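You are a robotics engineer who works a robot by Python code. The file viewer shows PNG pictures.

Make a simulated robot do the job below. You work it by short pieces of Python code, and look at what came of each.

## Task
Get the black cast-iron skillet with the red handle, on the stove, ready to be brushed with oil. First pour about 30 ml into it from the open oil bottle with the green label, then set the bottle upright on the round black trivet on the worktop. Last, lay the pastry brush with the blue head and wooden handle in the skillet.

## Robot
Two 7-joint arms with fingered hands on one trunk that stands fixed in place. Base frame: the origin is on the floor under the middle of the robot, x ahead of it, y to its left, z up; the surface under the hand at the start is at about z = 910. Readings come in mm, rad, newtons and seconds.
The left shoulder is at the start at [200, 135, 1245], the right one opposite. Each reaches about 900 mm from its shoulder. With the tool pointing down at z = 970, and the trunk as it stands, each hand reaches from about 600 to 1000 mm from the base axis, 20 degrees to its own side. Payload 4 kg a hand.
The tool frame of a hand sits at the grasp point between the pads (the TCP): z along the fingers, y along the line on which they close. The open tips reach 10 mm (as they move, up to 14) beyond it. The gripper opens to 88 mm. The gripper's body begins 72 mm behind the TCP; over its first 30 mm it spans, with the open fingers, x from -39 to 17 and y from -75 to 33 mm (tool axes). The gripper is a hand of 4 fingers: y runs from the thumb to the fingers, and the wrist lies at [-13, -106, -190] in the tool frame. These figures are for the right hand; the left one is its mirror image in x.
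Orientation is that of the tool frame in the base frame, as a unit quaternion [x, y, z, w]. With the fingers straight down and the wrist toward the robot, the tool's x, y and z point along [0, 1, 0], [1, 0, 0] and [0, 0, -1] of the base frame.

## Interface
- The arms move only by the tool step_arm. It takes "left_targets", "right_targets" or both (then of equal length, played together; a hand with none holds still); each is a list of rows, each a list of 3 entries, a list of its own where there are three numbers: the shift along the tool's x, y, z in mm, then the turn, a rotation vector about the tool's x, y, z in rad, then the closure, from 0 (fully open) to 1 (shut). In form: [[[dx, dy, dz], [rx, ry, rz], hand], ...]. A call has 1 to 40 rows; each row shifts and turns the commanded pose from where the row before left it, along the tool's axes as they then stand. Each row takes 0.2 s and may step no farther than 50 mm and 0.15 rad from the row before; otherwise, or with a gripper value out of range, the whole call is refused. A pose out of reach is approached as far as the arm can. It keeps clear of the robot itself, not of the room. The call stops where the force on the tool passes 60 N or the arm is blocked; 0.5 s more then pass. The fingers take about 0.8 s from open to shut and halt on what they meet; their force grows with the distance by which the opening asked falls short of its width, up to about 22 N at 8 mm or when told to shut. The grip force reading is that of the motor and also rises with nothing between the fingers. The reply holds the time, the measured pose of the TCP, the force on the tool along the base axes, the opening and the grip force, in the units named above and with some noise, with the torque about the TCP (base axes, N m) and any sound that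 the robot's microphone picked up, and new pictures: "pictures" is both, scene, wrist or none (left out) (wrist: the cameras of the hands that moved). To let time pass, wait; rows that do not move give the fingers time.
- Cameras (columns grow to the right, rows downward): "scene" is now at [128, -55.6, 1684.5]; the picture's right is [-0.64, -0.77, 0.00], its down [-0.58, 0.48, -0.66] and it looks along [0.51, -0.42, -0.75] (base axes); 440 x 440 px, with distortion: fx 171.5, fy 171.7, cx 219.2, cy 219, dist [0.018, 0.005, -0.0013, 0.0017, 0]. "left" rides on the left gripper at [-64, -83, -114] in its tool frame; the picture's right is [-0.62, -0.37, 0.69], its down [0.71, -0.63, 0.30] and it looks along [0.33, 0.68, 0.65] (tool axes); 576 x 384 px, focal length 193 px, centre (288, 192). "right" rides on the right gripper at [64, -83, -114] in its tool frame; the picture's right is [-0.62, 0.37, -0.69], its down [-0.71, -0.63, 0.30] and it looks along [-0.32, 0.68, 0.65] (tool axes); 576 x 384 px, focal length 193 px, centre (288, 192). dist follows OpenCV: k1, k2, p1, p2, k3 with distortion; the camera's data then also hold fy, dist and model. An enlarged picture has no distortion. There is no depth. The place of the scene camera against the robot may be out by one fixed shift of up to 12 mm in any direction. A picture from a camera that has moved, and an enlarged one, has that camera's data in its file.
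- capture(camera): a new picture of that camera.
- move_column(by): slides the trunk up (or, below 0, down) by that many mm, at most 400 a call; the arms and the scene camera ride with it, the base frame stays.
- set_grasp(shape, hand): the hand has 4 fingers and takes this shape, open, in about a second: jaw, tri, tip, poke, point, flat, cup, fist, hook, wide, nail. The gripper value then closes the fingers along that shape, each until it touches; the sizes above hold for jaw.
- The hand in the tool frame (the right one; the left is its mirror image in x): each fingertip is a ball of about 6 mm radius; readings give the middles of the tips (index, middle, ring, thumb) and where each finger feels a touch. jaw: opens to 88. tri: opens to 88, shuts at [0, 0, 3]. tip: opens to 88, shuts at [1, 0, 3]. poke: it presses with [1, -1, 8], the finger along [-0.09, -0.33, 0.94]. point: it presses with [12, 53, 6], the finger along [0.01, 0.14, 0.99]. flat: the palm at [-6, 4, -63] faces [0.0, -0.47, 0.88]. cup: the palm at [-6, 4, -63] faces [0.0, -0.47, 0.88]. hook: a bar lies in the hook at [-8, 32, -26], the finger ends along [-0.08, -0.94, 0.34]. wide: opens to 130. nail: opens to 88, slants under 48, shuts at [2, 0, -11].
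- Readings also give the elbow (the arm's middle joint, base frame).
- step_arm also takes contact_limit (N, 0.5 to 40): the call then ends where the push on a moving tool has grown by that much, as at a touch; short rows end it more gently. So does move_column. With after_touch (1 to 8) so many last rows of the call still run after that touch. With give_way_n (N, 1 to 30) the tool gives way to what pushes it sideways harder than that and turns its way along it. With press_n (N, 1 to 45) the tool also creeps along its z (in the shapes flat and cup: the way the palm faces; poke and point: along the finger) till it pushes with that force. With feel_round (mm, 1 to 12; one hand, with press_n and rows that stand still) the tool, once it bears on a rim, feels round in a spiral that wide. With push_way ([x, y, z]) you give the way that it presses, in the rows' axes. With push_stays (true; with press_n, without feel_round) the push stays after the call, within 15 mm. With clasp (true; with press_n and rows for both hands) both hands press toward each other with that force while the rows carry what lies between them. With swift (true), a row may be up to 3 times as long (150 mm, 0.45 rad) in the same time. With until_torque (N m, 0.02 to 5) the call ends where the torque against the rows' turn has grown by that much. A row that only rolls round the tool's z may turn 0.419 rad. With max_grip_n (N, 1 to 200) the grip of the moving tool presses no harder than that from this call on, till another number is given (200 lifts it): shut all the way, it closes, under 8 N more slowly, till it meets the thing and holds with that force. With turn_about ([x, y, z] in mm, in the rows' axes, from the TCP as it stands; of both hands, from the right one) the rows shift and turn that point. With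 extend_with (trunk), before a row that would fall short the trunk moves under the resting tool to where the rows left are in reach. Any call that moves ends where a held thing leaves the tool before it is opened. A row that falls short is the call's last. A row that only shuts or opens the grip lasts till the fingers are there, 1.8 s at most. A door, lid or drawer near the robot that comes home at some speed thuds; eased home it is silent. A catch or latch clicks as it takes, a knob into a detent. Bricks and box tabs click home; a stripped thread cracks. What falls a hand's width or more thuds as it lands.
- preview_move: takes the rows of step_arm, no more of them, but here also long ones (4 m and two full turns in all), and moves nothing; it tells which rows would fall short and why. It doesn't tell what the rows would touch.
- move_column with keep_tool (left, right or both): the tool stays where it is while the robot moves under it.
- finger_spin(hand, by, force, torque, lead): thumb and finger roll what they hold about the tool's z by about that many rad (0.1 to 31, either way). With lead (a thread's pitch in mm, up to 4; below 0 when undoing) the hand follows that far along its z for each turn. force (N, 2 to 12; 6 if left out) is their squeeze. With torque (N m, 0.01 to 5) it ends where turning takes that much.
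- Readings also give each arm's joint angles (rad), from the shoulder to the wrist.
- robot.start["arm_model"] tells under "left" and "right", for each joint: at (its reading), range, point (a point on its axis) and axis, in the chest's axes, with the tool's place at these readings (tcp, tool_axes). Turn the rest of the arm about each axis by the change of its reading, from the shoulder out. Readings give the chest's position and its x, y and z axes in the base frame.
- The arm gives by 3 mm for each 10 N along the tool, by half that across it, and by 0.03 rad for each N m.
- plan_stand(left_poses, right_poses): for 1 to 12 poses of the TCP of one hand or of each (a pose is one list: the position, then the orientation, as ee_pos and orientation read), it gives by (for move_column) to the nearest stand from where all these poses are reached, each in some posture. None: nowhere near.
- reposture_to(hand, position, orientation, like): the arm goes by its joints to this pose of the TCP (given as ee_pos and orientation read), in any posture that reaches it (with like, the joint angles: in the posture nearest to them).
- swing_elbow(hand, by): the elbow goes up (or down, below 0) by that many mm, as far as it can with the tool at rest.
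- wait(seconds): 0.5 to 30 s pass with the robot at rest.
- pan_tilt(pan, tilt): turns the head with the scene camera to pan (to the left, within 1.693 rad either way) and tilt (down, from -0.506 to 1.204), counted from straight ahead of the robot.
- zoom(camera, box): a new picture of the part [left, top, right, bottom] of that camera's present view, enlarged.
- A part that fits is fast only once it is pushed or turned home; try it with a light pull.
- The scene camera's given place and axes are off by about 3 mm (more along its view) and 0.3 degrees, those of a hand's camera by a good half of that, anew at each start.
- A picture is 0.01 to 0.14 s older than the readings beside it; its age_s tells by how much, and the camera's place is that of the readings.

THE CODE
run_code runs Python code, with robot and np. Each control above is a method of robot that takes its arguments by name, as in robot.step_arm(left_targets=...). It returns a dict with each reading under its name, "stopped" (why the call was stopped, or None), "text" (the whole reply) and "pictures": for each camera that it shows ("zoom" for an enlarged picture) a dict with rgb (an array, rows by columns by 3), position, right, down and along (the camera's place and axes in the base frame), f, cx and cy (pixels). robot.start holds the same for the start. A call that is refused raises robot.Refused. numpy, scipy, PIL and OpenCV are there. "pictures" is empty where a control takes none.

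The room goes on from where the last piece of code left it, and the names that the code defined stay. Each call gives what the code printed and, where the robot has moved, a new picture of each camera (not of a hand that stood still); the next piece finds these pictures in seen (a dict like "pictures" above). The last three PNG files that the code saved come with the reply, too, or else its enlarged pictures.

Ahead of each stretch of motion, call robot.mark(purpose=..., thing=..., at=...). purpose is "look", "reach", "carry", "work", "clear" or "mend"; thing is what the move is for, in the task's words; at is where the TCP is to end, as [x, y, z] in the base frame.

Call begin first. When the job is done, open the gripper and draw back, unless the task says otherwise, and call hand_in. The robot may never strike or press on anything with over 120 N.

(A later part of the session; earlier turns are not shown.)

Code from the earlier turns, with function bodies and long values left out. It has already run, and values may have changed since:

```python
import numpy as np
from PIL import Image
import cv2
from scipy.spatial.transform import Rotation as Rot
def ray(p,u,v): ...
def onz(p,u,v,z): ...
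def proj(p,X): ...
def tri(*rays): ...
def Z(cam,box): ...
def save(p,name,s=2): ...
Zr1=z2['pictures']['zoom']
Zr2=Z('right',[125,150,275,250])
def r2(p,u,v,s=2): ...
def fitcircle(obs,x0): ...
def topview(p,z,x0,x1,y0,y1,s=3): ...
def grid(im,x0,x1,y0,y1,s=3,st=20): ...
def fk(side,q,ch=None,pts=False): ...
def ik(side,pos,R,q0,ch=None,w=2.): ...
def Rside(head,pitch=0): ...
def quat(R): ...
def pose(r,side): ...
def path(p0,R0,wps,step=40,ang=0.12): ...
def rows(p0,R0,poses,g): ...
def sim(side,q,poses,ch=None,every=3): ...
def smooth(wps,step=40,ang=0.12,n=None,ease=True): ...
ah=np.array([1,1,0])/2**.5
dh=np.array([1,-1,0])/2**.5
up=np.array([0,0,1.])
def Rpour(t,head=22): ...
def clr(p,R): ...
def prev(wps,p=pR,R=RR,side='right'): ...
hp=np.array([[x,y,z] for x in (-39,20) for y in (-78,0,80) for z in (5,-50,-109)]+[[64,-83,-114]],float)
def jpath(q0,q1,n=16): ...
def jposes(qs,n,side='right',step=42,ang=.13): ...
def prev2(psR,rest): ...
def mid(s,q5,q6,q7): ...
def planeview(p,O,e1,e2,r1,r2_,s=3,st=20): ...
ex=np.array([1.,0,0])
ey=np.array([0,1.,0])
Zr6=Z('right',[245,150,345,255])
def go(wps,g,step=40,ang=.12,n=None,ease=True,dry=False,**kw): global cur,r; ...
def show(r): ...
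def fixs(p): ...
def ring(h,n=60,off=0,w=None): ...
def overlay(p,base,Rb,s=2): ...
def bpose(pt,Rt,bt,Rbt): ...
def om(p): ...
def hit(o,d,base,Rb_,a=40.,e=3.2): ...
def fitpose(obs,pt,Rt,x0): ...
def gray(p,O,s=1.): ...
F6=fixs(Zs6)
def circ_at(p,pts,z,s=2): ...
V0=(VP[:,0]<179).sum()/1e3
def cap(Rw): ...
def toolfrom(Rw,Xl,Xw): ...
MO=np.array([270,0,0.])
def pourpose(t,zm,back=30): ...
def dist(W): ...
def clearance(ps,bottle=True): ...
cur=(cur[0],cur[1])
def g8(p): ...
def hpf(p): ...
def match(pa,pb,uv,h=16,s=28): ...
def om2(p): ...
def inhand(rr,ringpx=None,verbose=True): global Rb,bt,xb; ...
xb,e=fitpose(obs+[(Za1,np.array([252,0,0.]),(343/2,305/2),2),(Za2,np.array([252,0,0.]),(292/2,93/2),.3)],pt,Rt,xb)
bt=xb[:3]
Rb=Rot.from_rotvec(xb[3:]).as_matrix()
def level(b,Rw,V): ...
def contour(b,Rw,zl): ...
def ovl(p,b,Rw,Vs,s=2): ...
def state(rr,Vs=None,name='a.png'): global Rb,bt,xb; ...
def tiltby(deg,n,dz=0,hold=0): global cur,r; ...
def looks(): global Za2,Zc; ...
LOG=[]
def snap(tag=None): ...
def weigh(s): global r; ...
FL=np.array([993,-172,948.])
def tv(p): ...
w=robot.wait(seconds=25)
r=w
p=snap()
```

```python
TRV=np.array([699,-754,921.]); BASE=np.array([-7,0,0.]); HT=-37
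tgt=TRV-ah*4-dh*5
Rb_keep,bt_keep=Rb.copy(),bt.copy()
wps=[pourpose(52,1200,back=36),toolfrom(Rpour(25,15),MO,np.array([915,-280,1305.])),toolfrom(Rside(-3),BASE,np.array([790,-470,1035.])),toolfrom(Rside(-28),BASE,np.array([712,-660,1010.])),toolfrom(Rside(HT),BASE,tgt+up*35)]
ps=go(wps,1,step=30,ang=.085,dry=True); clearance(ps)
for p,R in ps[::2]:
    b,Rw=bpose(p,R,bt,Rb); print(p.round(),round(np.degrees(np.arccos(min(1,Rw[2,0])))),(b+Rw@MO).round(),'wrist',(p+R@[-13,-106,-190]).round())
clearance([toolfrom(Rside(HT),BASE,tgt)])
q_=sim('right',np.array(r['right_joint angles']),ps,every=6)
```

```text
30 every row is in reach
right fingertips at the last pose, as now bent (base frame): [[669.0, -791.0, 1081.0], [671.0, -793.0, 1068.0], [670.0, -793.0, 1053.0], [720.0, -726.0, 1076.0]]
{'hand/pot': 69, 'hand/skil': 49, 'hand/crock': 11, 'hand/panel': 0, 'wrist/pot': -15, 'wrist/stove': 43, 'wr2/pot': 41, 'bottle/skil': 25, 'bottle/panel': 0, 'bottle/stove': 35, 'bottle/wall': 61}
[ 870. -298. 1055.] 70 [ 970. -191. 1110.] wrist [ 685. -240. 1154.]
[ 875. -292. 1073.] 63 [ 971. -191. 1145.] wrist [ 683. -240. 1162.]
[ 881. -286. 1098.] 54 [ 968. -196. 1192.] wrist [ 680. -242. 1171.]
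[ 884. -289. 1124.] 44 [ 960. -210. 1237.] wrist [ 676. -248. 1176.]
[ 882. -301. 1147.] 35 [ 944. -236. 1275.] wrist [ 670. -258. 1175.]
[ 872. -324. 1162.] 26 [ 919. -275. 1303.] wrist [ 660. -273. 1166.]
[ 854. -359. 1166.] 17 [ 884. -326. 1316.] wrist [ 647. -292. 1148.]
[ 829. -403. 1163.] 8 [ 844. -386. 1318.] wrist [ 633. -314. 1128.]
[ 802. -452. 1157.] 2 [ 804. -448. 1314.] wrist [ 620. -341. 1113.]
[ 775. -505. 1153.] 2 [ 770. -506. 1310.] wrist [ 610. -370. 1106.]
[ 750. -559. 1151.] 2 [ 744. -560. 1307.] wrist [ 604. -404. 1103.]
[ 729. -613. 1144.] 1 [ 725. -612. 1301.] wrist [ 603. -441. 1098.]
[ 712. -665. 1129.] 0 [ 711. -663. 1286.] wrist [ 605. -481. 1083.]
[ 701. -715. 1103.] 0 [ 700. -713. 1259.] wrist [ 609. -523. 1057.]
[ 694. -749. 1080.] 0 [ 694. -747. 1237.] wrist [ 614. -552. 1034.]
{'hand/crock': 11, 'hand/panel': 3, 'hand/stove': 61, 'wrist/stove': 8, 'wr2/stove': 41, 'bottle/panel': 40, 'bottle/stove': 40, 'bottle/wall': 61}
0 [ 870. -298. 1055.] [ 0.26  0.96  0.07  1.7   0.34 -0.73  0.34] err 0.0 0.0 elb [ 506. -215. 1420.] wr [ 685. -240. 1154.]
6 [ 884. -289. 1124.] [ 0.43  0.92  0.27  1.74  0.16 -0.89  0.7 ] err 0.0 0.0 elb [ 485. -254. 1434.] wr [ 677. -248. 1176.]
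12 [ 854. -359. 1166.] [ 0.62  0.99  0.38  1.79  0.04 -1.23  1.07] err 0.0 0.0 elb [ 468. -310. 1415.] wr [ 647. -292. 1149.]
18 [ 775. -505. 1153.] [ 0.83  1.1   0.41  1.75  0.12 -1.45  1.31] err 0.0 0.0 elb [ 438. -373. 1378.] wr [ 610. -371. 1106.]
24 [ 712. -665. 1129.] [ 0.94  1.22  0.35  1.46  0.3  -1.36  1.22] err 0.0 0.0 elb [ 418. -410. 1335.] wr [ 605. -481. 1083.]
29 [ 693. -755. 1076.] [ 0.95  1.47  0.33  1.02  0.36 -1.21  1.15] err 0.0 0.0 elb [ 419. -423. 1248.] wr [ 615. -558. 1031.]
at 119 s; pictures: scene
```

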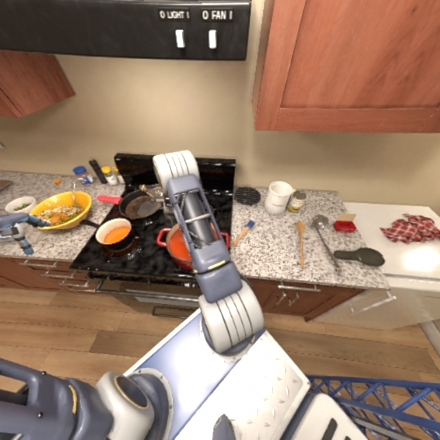

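```python
hp_wide=hp.copy(); hp=np.array([[x,y,z] for x in (-39,20) for y,z in ((-57,5),(-57,-50),(-75,-100),(0,-109),(33,-109),(62,-65),(60,-30),(55,8))]+[[64,-83,-114]],float)
wps=[pourpose(52,1205,back=36),toolfrom(Rpour(25,15),MO,np.array([905,-275,1335.])),toolfrom(Rside(-5),BASE,np.array([765,-470,1088.])),toolfrom(Rside(-29),BASE,np.array([672,-665,1035.])),toolfrom(Rside(HT),BASE,tgt+up*35)]
ps=go(wps,1,step=30,ang=.085,dry=True); clearance(ps)
for p,R in ps[::2]:
    b,Rw=bpose(p,R,bt,Rb); print(p.round(),round(np.degrees(np.arccos(min(1,Rw[2,0])))),(b+Rw@MO).round(),'wrist',(p+R@[-13,-106,-190]).round())
```

```text
31 every row is in reach
right fingertips at the last pose, as now bent (base frame): [[668.0, -791.0, 1081.0], [671.0, -793.0, 1068.0], [670.0, -793.0, 1053.0], [720.0, -726.0, 1077.0]]
{'hand/skil': 47, 'hand/crock': 40, 'hand/panel': 17, 'wrist/pot': 32, 'wrist/stove': 43, 'wr2/pot': 51, 'bottle/skil': 25, 'bottle/panel': 25, 'bottle/stove': 35, 'bottle/wall': 61}
[ 870. -298. 1055.] 70 [ 970. -191. 1111.] wrist [ 685. -240. 1154.]
[ 876. -292. 1074.] 63 [ 971. -191. 1146.] wrist [ 684. -241. 1163.]
[ 882. -286. 1103.] 53 [ 969. -196. 1197.] wrist [ 681. -242. 1175.]
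[ 882. -288. 1135.] 44 [ 957. -210. 1248.] wrist [ 674. -247. 1186.]
[ 875. -298. 1166.] 35 [ 937. -234. 1295.] wrist [ 663. -256. 1193.]
[ 862. -320. 1191.] 26 [ 908. -271. 1332.] wrist [ 650. -268. 1194.]
[ 841. -354. 1205.] 17 [ 871. -322. 1356.] wrist [ 635. -285. 1187.]
[ 813. -398. 1211.] 8 [ 828. -381. 1366.] wrist [ 619. -306. 1176.]
[ 782. -448. 1210.] 2 [ 784. -443. 1367.] wrist [ 602. -332. 1166.]
[ 748. -501. 1206.] 2 [ 743. -501. 1362.] wrist [ 586. -362. 1158.]
[ 715. -554. 1198.] 2 [ 709. -555. 1355.] wrist [ 572. -397. 1151.]
[ 689. -605. 1185.] 1 [ 685. -605. 1342.] wrist [ 563. -434. 1138.]
[ 674. -655. 1163.] 0 [ 673. -653. 1320.] wrist [ 565. -472. 1117.]
[ 675. -700. 1130.] 0 [ 675. -697. 1287.] wrist [ 580. -509. 1084.]
[ 687. -739. 1093.] 0 [ 686. -737. 1250.] wrist [ 603. -543. 1047.]
[ 693. -755. 1076.] 0 [ 693. -753. 1233.] wrist [ 615. -557. 1030.]
at 119 s; pictures: scene
```

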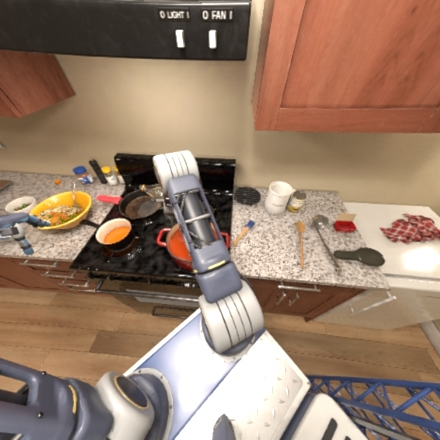

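```python
robot.mark(purpose='carry',thing='open oil bottle with the green label',at=[float(v) for v in toolfrom(Rside(HT),BASE,tgt)[0]])
ps=go(wps,1,step=30,ang=.085)
st5=state(r,[V0,V0-30],'a.png')
Zt1=Z('right',[200,150,480,384]); save(Zt1,'b.png')
Zt2=Z('scene',[195,140,305,250]); save(Zt2,'c.png')
```

```text
clock: 126.0
right_ee_pos: [692.1, -756.7, 1075.3]
right_orientation: [0.607, -0.211, 0.724, 0.253]
right_ft_force: [-0.9, -0.3, -8.1]
right_wrist_torque: [0.01, 0.02, -0.01]
right_grip_width: 70.2
right_grasp_force: 21.7
right_shape: wide
right_fingertips: [[5.4, 39.8, 3.7], [-9.9, 41.4, 3.9], [-23.1, 43.2, 0.8], [-5.7, -42.0, 2.1]]
right_touch: [[6.1, 37.8, -18.5], [-10.8, 38.0, 3.0], [-23.6, 39.4, -0.4], [-3.8, -38.0, -1.9]]
right_joint angles: [0.935, 1.456, 0.281, 1.026, 0.387, -1.199, 1.176]
right_elbow: [422.3, -420.5, 1250.8]
right joints allow a turn about the tool's z of: [3.316, -0.873]
chest position: [202.5, -1.2, 1244.8]
ring shift [-1.1  9.5] inhand [-109.88    4.32  -36.31] [ -6.53 -14.29  -2.29] res 1.74 tilt 4.58 mouth [ 696.77 -756.88 1229.91] over lip -188.4
at 126 s; pictures: scene, right, a.png, b.png, c.png
```

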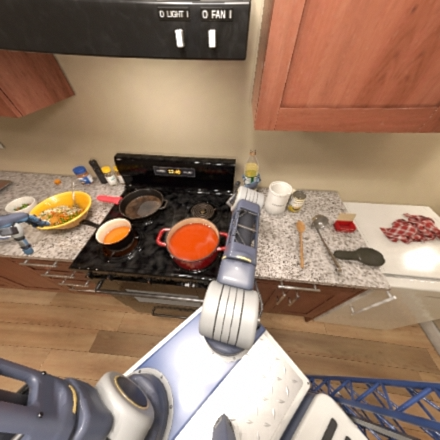

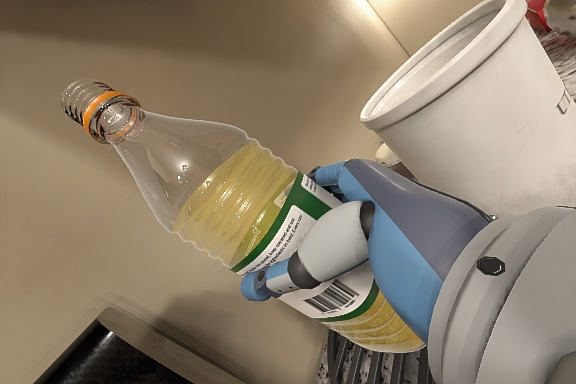

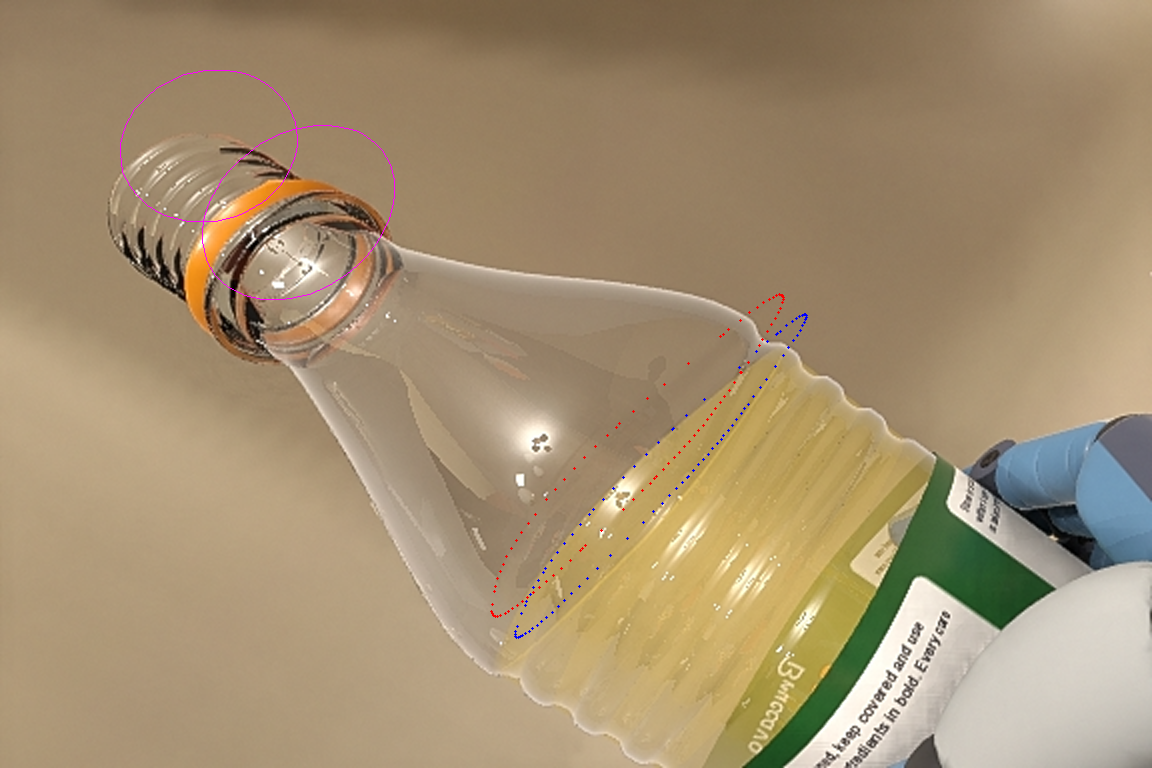

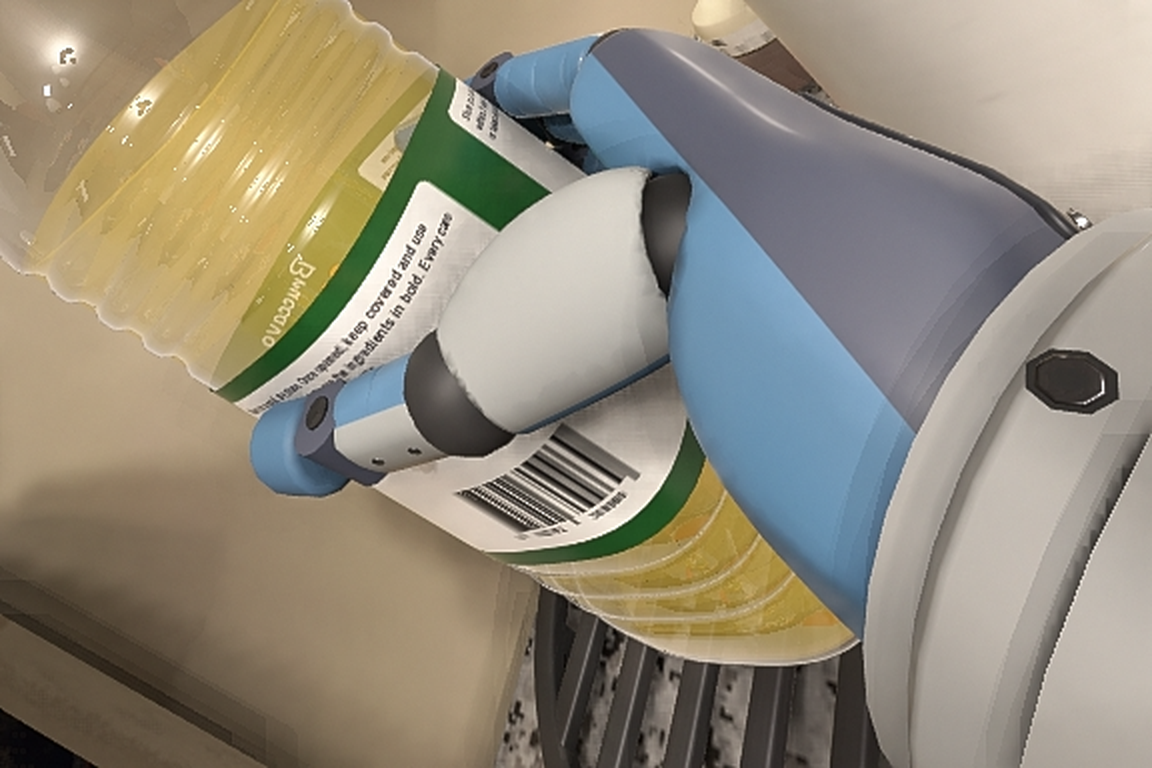

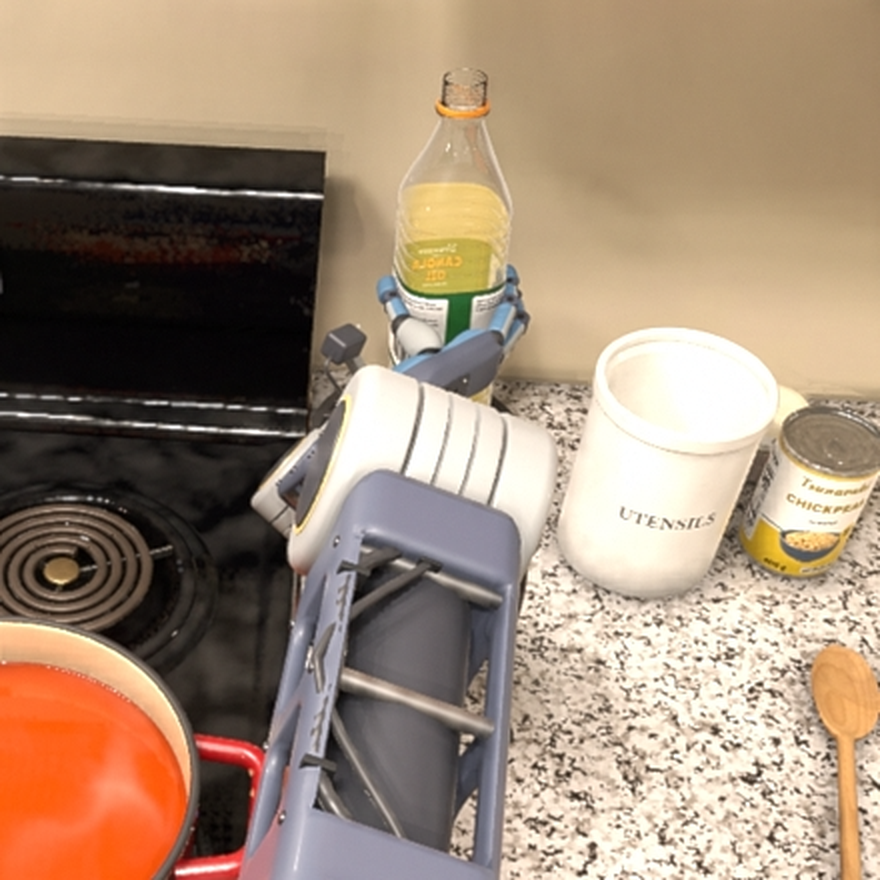

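```python
Zv=st5[0]; pt,Rt=pose(r,'right')
obs,Zl=inhand(r)
xb,e=fitpose(obs+[(Zv,np.array([252,0,0.]),(291/2,270/2),2),(fixs(Zt2),np.array([252,0,0.]),(463/2,107/2),.3)],pt,Rt,xb); bt=xb[:3];Rb=Rot.from_rotvec(xb[3:]).as_matrix()
b,Rw=bpose(pt,Rt,bt,Rb); print('\n',xb[:3],np.degrees(xb[3:]),e,'tilt',np.degrees(np.arccos(Rw[2,0])),Rw[:,0],'base',b+Rw@BASE)
Image.fromarray(ovl(Zv,b,Rw,[V0,V0-30])).save('a.png')
im=overlay(Zt1,b,Rw); t=np.linspace(0,2*np.pi,80)
cv2.polylines(im,[(proj(Zt1,TRV+91*np.stack([np.cos(t),np.sin(t),0*t],1))*2).astype(np.int32)],True,(0,255,0),1)
cv2.polylines(im,[(proj(Zt1,b+ring(-5)@Rw.T)*2).astype(np.int32)],True,(255,0,0),1)
Image.fromarray(im).save('b.png')
tp_=toolfrom(Rside(HT),BASE,tgt); print(tp_[0],tp_[0]+tp_[1]@[-13,-106,-190]); clearance([tp_])
```

```text
0 [4.3 9.6] 0.93; 1 [6.1 9.7] 0.88; 2 [5.6 8.9] 0.93; 3 [14.3 -5. ] 0.9; 4 [18.4  1.1] 0.94; 5 [12.7 10.9] 0.65; 
 [-112.4     6.07  -31.29] [  0.35 -15.1   -3.22] 0.4493278387723137 tilt 6.021242010789385 [ 0.1  -0.01  0.99] base [ 678.76 -754.62  952.21]
[ 693.06 -754.26 1044.83] [ 614.81 -558.69  988.84]
{'hand/crock': 35, 'hand/panel': 21, 'hand/stove': 62, 'wrist/stove': 2, 'wr2/stove': 38, 'bottle/panel': 40, 'bottle/stove': 40, 'bottle/wall': 61}
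at 126 s; pictures: a.png, b.png
```

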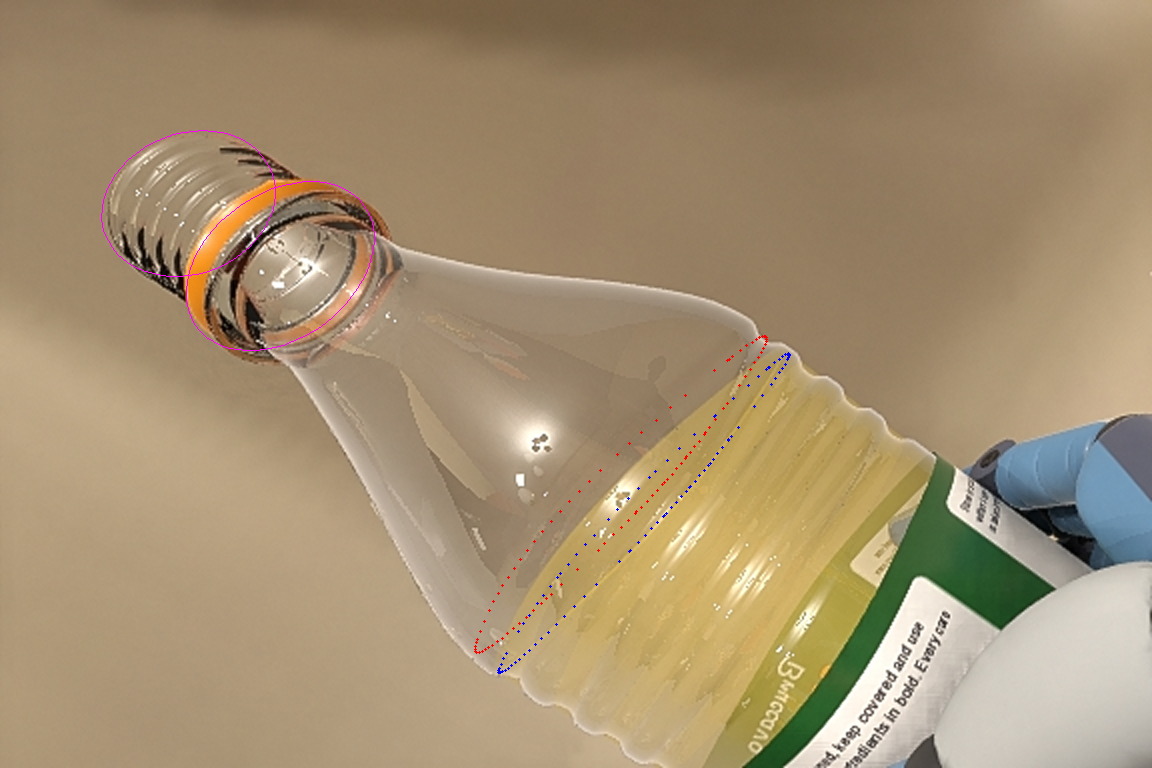

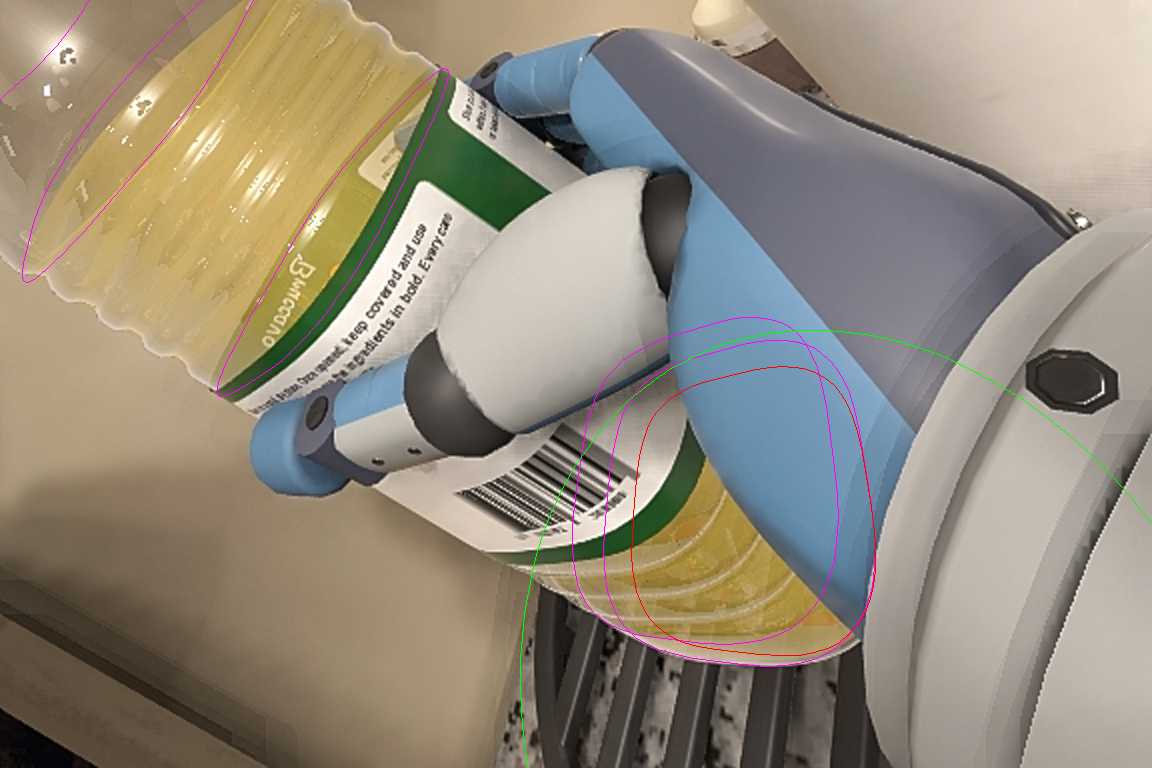

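```python
tgt=TRV-ah*7-dh*7
Rw_t=Rside(-36,2.0)
pT,RT=toolfrom(Rw_t,BASE,tgt); print(pT,pT+RT@[-13,-106,-190]); clearance([(pT,RT)])
ps=smooth([cur,(pT+up*10,RT)],n=6)+[(pT+up*(10-2*k),RT) for k in range(1,13)]
robot.mark(purpose='carry',thing='open oil bottle with the green label',at=[float(v) for v in pT])
r=robot.step_arm(right_targets=rows(*cur,ps,1.0),contact_limit=5.5); show(r); print(r['stopped'])
cur=pose(r,'right')
Zt1=Z('right',[30,40,480,384]); save(Zt1,'b.png')
```

```text
[ 693.04 -757.5  1044.72] [ 609.9  -562.24  995.06]
{'hand/crock': 33, 'hand/panel': 23, 'hand/stove': 66, 'wrist/stove': 8, 'wr2/stove': 44, 'bottle/panel': 42, 'bottle/stove': 43, 'bottle/wall': 58}
clock: 128.8
right_ee_pos: [692.3, -760.7, 1048.0]
right_orientation: [0.585, -0.217, 0.747, 0.228]
right_ft_force: [0.1, 1.3, -4.3]
right_wrist_torque: [-0.11, 0.01, 0.01]
right_grip_width: 70.2
right_grasp_force: 22.2
right_shape: wide
right_fingertips: [[3.3, 40.5, 3.0], [-9.9, 41.4, 3.9], [-22.7, 41.8, 1.1], [-3.8, -42.3, 2.5]]
right_touch: [[5.9, 37.5, -18.9], [-8.8, 38.4, 3.0], [-23.3, 39.3, -0.5], [-2.1, -37.2, -2.4]]
right_joint angles: [0.937, 1.538, 0.284, 0.942, 0.339, -1.182, 1.269]
right_elbow: [421.4, -421.3, 1223.1]
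right joints allow a turn about the tool's z of: [2.793, -0.524]
chest position: [202.3, -1.0, 1244.8]
stopped in row 12 (right hand): the force on the tool changed by as much as was asked; the commanded pose now lies on the row's line, as far along as the tool got
stopped in row 12 (right hand): the force on the tool changed by as much as was asked; the commanded pose now lies on the row's line, as far along as the tool got
at 129 s; pictures: scene, right, b.png
```

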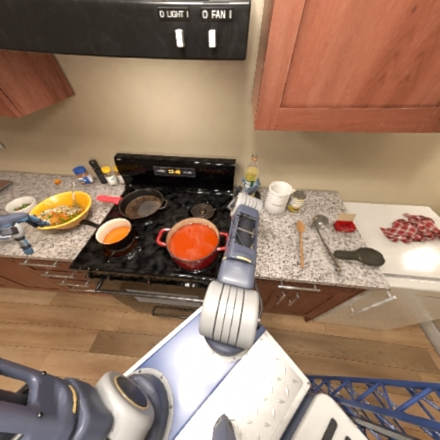

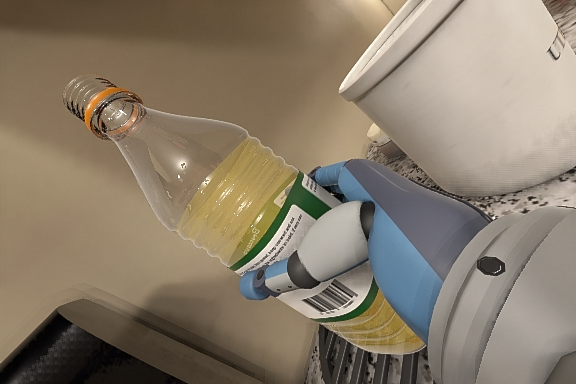

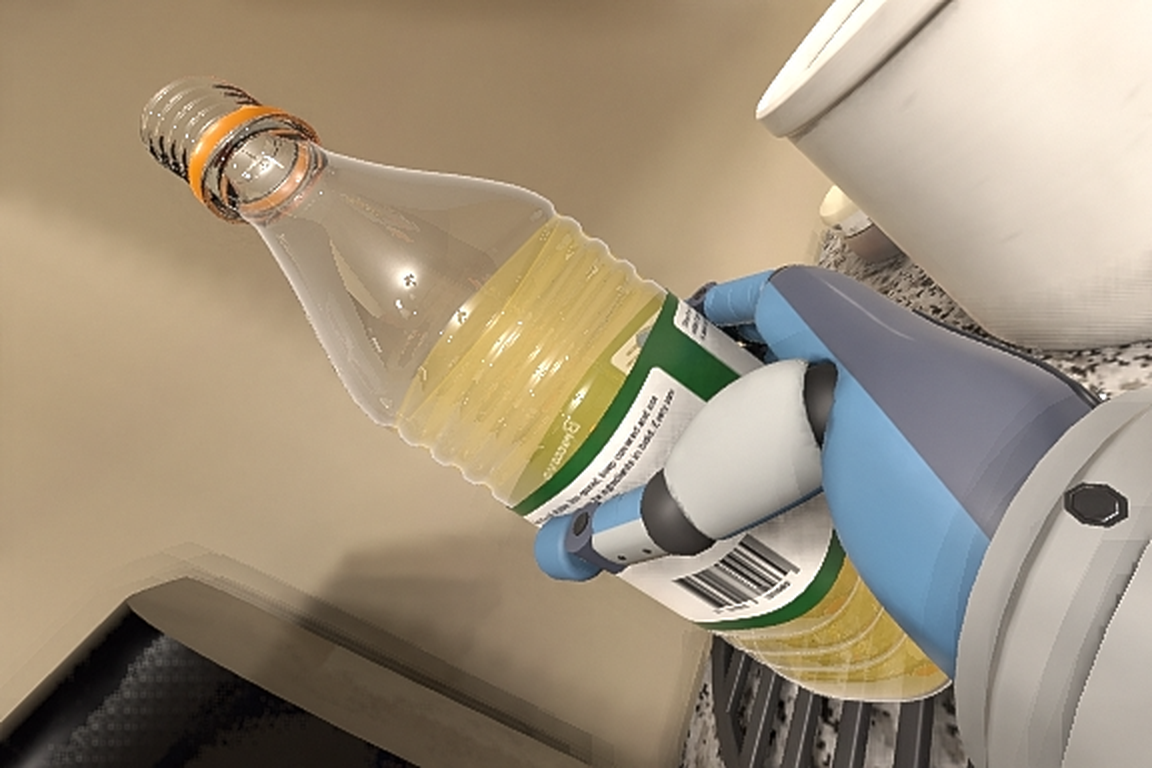

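```python
p0,R0=cur
ps=[(p0-up*1,R0),(p0-up*2,R0)]+[(p0-up*2,R0)]*6
robot.mark(purpose='clear',thing='open oil bottle with the green label',at=[float(v) for v in ps[-1][0]])
r=robot.step_arm(right_targets=rows(*cur,ps,[1,1,.52,.48,.44,.38,.28,.18])); show(r); cur=ps[-1]
Zt1=Z('right',[30,40,480,384]); save(Zt1,'b.png')
Zt2=Z('scene',[215,140,295,220]); save(Zt2,'c.png')
```

```text
clock: 131.8
right_ee_pos: [693.0, -758.9, 1046.3]
right_orientation: [0.585, -0.218, 0.747, 0.228]
right_ft_force: [0.2, -0.3, -0.2]
right_mean force: [-0.27, 1.41, -0.04]
right_wrist_torque: [0.01, -0.01, 0.01]
right_grip_width: 106.7
right_grasp_force: 0.1
right_shape: wide
right_fingertips: [[4.5, 59.1, -3.1], [-8.5, 58.9, -2.4], [-22.6, 58.5, -5.7], [-0.4, -58.8, -3.9]]
right_joint angles: [0.937, 1.543, 0.284, 0.934, 0.337, -1.178, 1.271]
right_elbow: [424.6, -420.7, 1220.9]
right joints allow a turn about the tool's z of: [2.793, -0.524]
chest position: [202.2, -0.9, 1244.8]
at 132 s; pictures: scene, right, b.png, c.png
```

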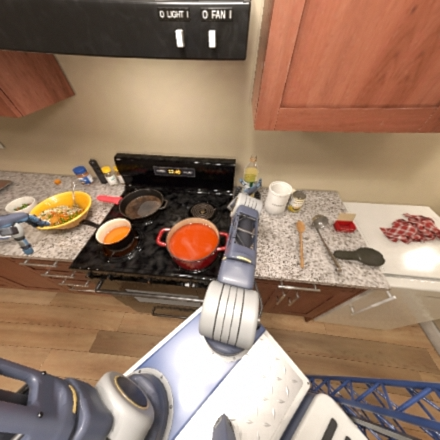

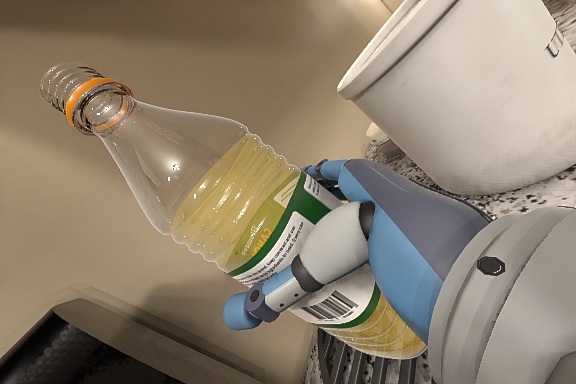

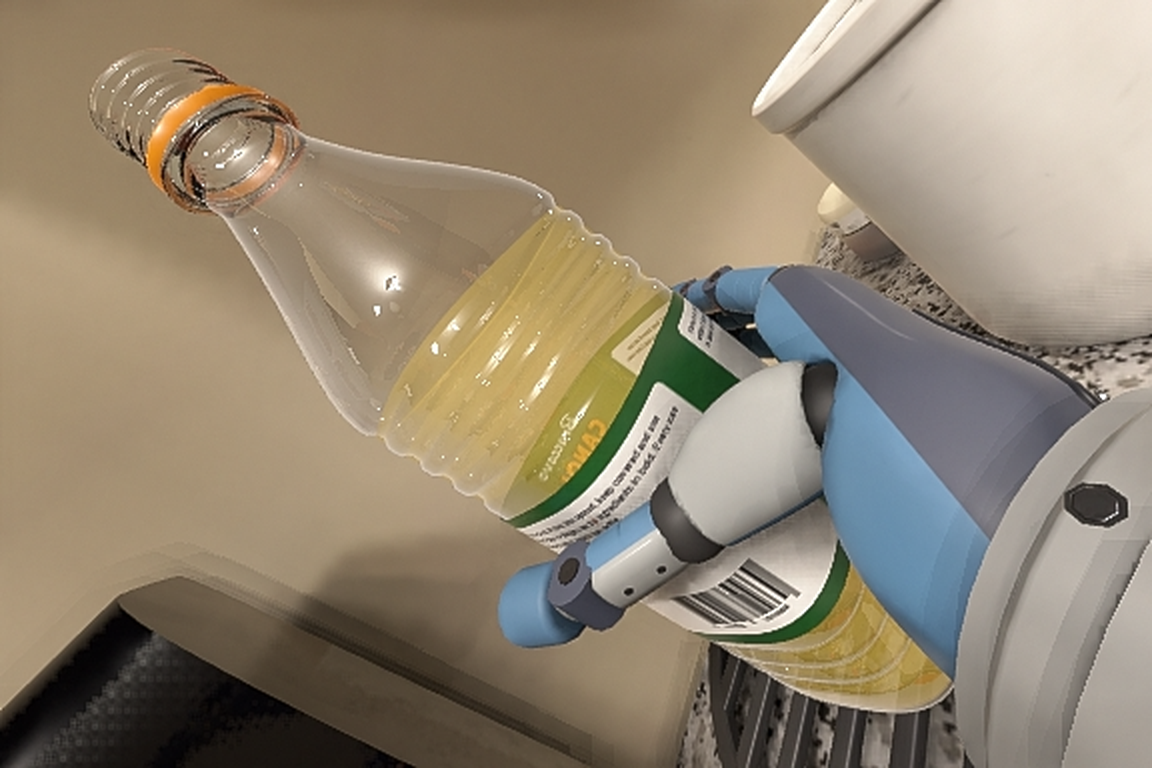

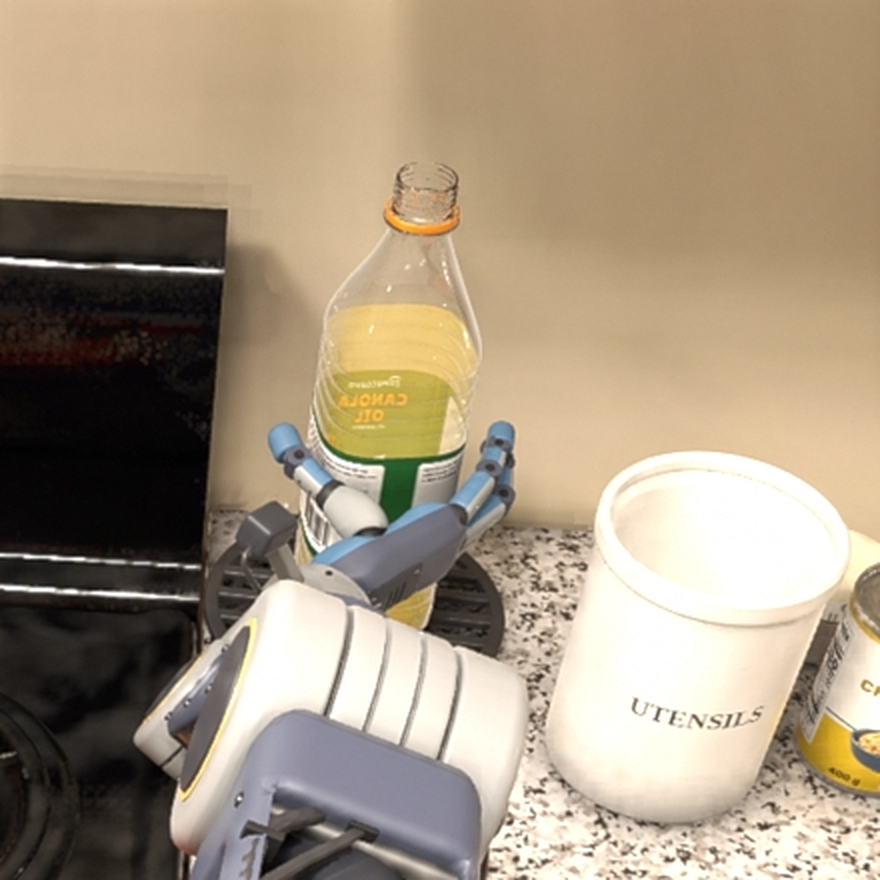

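```python
def Rdown(yaw,roll=0,pitch=0):
    a=np.radians(yaw); y=np.array([np.cos(a),np.sin(a),0]); z=-up; x=np.cross(y,z)
    return np.stack([x,y,z],1)@Rot.from_rotvec([np.radians(-roll),0,0]).as_matrix()
print(Rdown(0,15))
for n,(u,v) in dict(hole=(638,12),end=(610,-5),collarL=(965,215),collarR=(935,285),b1=(1074,291),b2=(1043,360)).items(): print(n,onz(Zr2,u/2,v/2,913))
_d0=dist
def dist(W):
    o=_d0(W); o['oil']=np.hypot(np.maximum(np.hypot(W[:,0]-689,W[:,1]+752)-42,0),np.maximum(W[:,2]-1200,0)); return o
hp=np.array([[x,y,z] for x in (-32,20) for y,z in ((-66,3),(-62,-50),(-75,-100),(0,-109),(33,-109),(66,-65),(68,-30),(66,3),(-53,0),(53,0))]+[[64,-83,-114]],float)
p0,R0=cur; zf=R0[:,2].copy(); zf[2]=0; zf/=np.linalg.norm(zf)
HOV=np.array([500,-523,985.]); RH=Rdown(12.8)
half=R0@Rot.from_rotvec(.55*Rot.from_matrix(R0.T@RH).as_rotvec()).as_matrix()
R1=R0@Rot.from_rotvec(.04*Rot.from_matrix(R0.T@RH).as_rotvec()).as_matrix()
wps=[(p0-zf*35+up*9,R0),(p0-zf*75+up*22,R1),(np.array([555,-620,1055.]),half),(HOV,RH)]
ps=go(wps,.18,step=32,ang=.115,dry=True); clearance(ps,False)
for p,R in ps[:10]: print(p.round(),(R.T@(np.array([689,-752,p[2]])-p)).round(1),round(dist(p+hp@R.T)['oil'].min()))
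q_=sim('right',np.array(r['right_joint angles']),ps,every=6)
```

```text
[[ 0.    0.97  0.26]
 [ 1.    0.    0.  ]
 [ 0.    0.26 -0.97]]
hole [ 477.8  -425.49  913.  ]
end [ 474.14 -415.49  913.  ]
collarL [ 525.63 -561.98  913.  ]
collarR [ 489.48 -571.07  913.  ]
b1 [ 541.57 -618.92  913.  ]
b2 [ 503.11 -625.69  913.  ]
29 every row is in reach
right fingertips at the last pose, as now bent (base frame): [[555.0, -505.0, 988.0], [558.0, -518.0, 987.0], [561.0, -532.0, 990.0], [441.0, -536.0, 988.0]]
{'hand/crock': 10, 'hand/panel': 19, 'hand/stove': 57, 'hand/oil': 5, 'wrist/stove': 13, 'wr2/stove': 48, 'wr2/oil': 54}
[ 686. -756. 1048.] [-0.2 -4.9 -0.4] 5
[ 673. -746. 1052.] [-3.9 -4.7 15.6] 9
[ 653. -731. 1059.] [-9.1 -3.8 40.7] 19
[ 630. -713. 1069.] [-13.2   1.2  69.2] 41
[ 611. -698. 1077.] [-15.4  10.1  93. ] 59
[ 596. -685. 1082.] [-16.4  21.8 111.6] 73
[ 583. -674. 1086.] [-17.   35.6 125. ] 84
[ 574. -665. 1087.] [-17.7  50.6 133.6] 89
[ 567. -658. 1087.] [-19.1  66.1 137.7] 91
[ 563. -651. 1086.] [-21.4  81.4 138. ] 92
0 [ 686. -756. 1048.] [ 0.94  1.53  0.28  0.97  0.34 -1.2   1.28] err 0.0 0.0 elb [ 420. -421. 1224.] wr [ 605. -560. 1000.]
6 [ 583. -674. 1086.] [ 1.04  1.2   0.03  1.73 -0.06 -1.56  1.38] err 0.0 0.0 elb [ 378. -435. 1340.] wr [ 439. -519. 1036.]
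12 [ 557. -636. 1075.] [ 0.98  1.16 -0.32  1.77 -0.57 -1.62  1.25] err 0.0 0.0 elb [ 382. -426. 1359.] wr [ 352. -564. 1069.]
18 [ 549. -604. 1040.] [ 0.84  1.17 -0.61  1.68 -0.98 -1.57  1.07] err 0.0 0.0 elb [ 413. -405. 1358.] wr [ 345. -606. 1117.]
24 [ 517. -550. 1002.] [ 0.61  1.16 -0.85  1.75 -1.3  -1.47  0.78] err 0.0 0.0 elb [ 463. -353. 1366.] wr [ 376. -587. 1163.]
28 [ 500. -523.  985.] [ 0.47  1.17 -0.94  1.83 -1.4  -1.38  0.65] err 0.0 0.0 elb [ 490. -316. 1365.] wr [ 400. -559. 1175.]
at 132 s; pictures: scene
```

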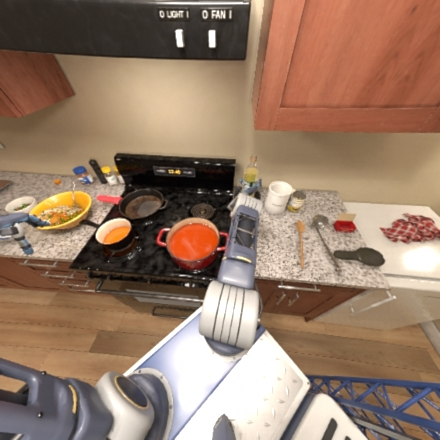

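```python
zb=np.array([np.cos(np.radians(-42)),np.sin(np.radians(-42)),0])
wps=[(p0-zb*35+up*18,R0),(p0-zb*78+up*45,R1),(np.array([560,-600,1080.]),half),(HOV,RH)]
ps=go(wps,.18,step=32,ang=.125,dry=True); clearance(ps,False)
mn=min(dist(p+hp@R.T)['crock'].min() for p,R in ps); print(mn,[round(dist(p+hp@R.T)['oil'].min()) for p,R in ps[:5]])
assert mn>17
robot.mark(purpose='reach',thing='pastry brush with the blue head and wooden handle',at=[float(v) for v in HOV])
ps=go(wps,lambda n:np.interp(np.arange(n),[0,7,n-1],[.18,.18,.32]),step=32,ang=.125)
Zb1=Z('right',[130,60,470,384]); save(Zb1,'a.png')
Zt3=Z('scene',[215,140,305,260]); save(Zt3,'c.png')
```

```text
27 every row is in reach
right fingertips at the last pose, as now bent (base frame): [[555.0, -505.0, 988.0], [558.0, -519.0, 987.0], [561.0, -532.0, 990.0], [441.0, -537.0, 988.0]]
{'hand/crock': 20, 'hand/panel': 18, 'hand/stove': 57, 'hand/oil': 6, 'wrist/pot': 64, 'wrist/stove': 14, 'wr2/stove': 50, 'wr2/oil': 54}
19.67808630052254 [6, 10, 19, 33, 49]
clock: 137.6
right_ee_pos: [498.6, -523.4, 983.6]
right_orientation: [0.621, 0.784, 0.001, 0.003]
right_ft_force: [-0.2, -0.3, 0.9]
right_wrist_torque: [0.02, 0.02, 0.01]
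right_grip_width: 90.4
right_grasp_force: 0.0
right_shape: wide
right_fingertips: [[5.1, 50.2, 2.6], [-9.6, 50.5, 2.8], [-23.6, 50.9, -0.5], [-0.1, -50.8, 0.4]]
right_joint angles: [0.527, 1.114, -0.857, 1.836, -1.447, -1.311, 0.613]
right_elbow: [474.5, -326.8, 1383.3]
right joints allow a turn about the tool's z of: [4.887, -4.712]
chest position: [202.2, -0.8, 1245.1]
at 138 s; pictures: scene, right, a.png, c.png
```

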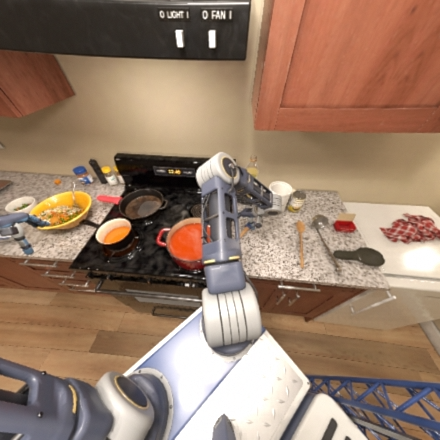

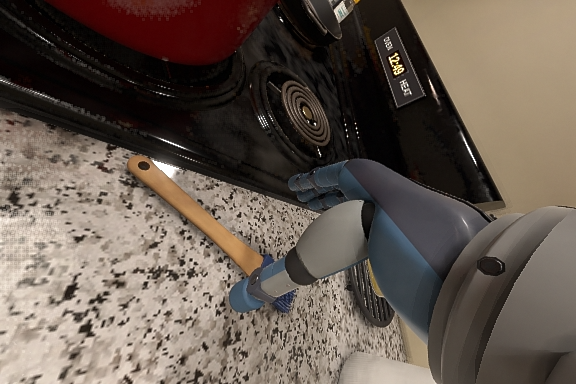

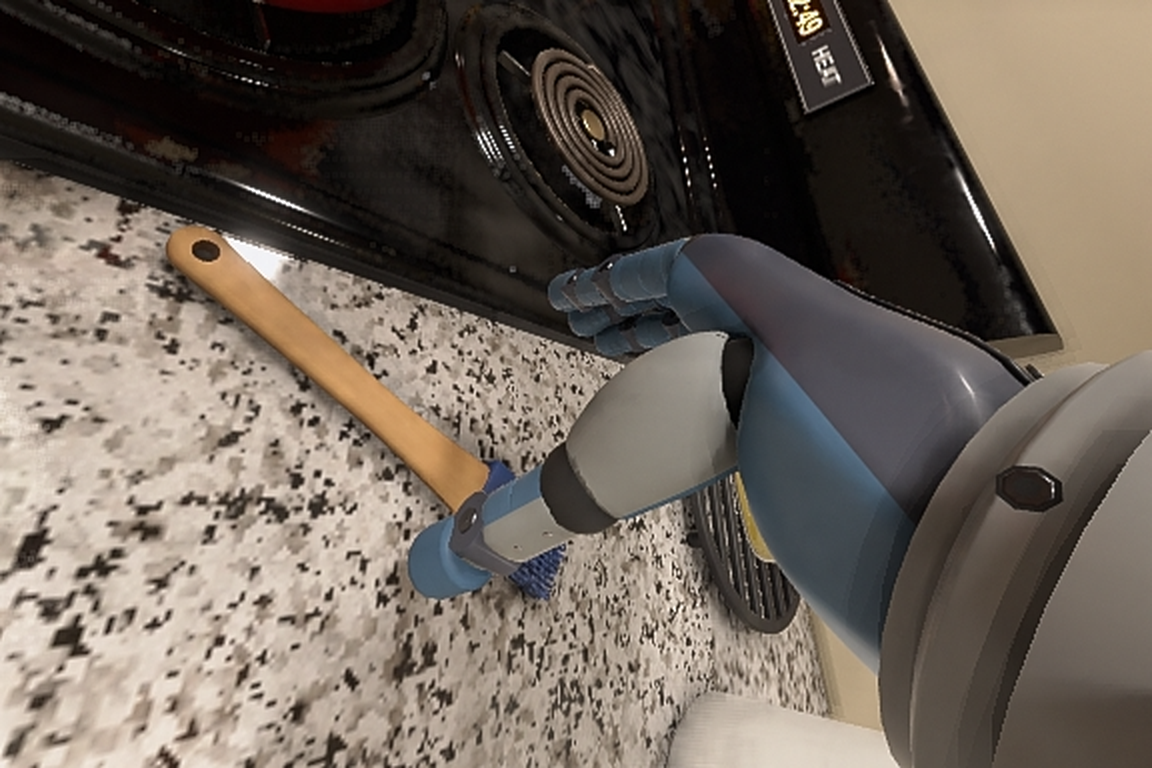

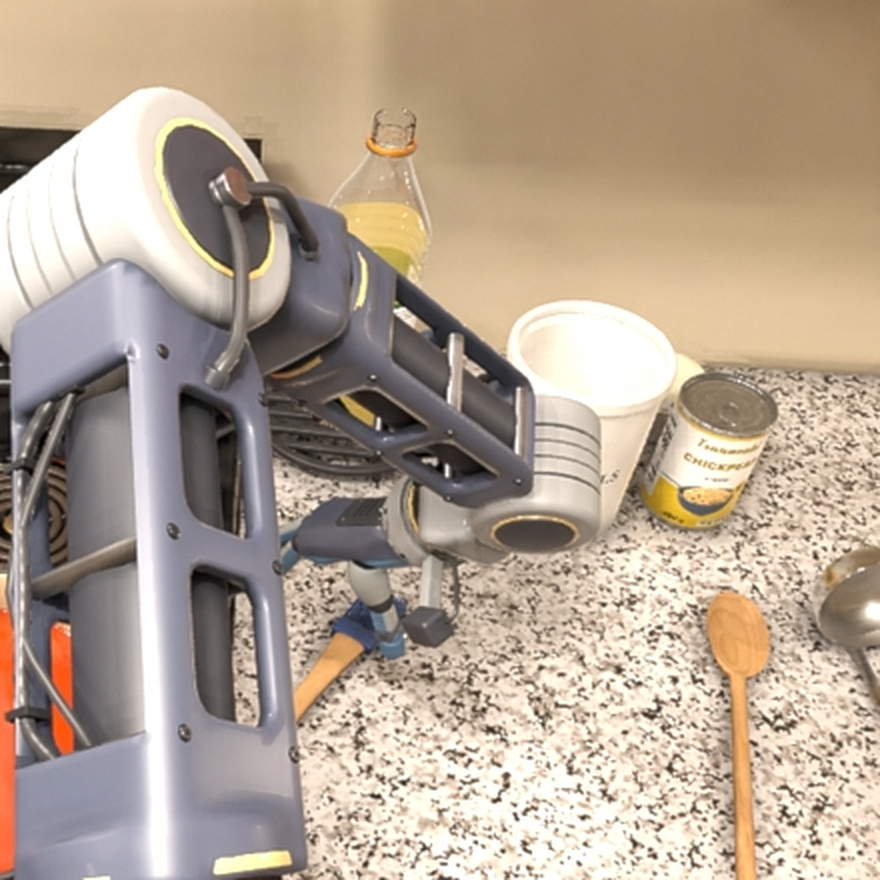

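```python
Zb2=Z('right',[115,140,300,320]); save(Zb2,'b.png')
print('hole',tri(r2(Zb1,206,250),r2(Zr2,638,12)),tri(r2(Zb1,206,250),r2(Zr2,638,12),r2(F6,73,591)))
Oh=np.array([500,-523,912.]); yb=RH[:,1]; xbr=RH[:,0]
ims=[planeview(p,Oh,yb,xbr,(-40,40),(-120,130),s=4,st=10) for p in (Zb2,Zr2,Zr6,F6)]
Image.fromarray(np.hstack(ims)).save('a.png')
def gray2(p,O): return cv2.GaussianBlur(cv2.cvtColor(planeview(p,O,-ey,ex,(-25,25),(-25,25),s=1.,st=0),cv2.COLOR_RGB2GRAY).astype(np.float32),(0,0),1.2)
c=(445,-520); print([(z,round(float(np.corrcoef(gray2(Zb1,np.array([*c,z])).ravel(),gray2(Zr6,np.array([*c,z])).ravel())[0,1]),2),round(float(np.corrcoef(gray2(Zb1,np.array([*c,z])).ravel(),gray2(Zr1,np.array([*c,z])).ravel())[0,1]),2)) for z in range(898,916,1)])
```

```text
hole (array([ 469.28, -427.24,  923.34]), [0.9329309579952823, 0.9329309579951928]) (array([ 472.63, -425.68,  917.26]), [1.5165620499171932, 1.5862626440529373, 0.7322556362112622])
[(898, 0.05, 0.11), (899, 0.09, 0.12), (900, 0.12, 0.13), (901, 0.14, 0.15), (902, 0.12, 0.16), (903, 0.06, 0.18), (904, 0.1, 0.2), (905, 0.25, 0.22), (906, 0.55, 0.25), (907, 0.85, 0.27), (908, 0.88, 0.29), (909, 0.59, 0.32), (910, 0.27, 0.34), (911, 0.09, 0.37), (912, 0.05, 0.4), (913, 0.04, 0.43), (914, 0.01, 0.45), (915, -0.02, 0.46)]
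at 138 s; pictures: b.png, a.png
```

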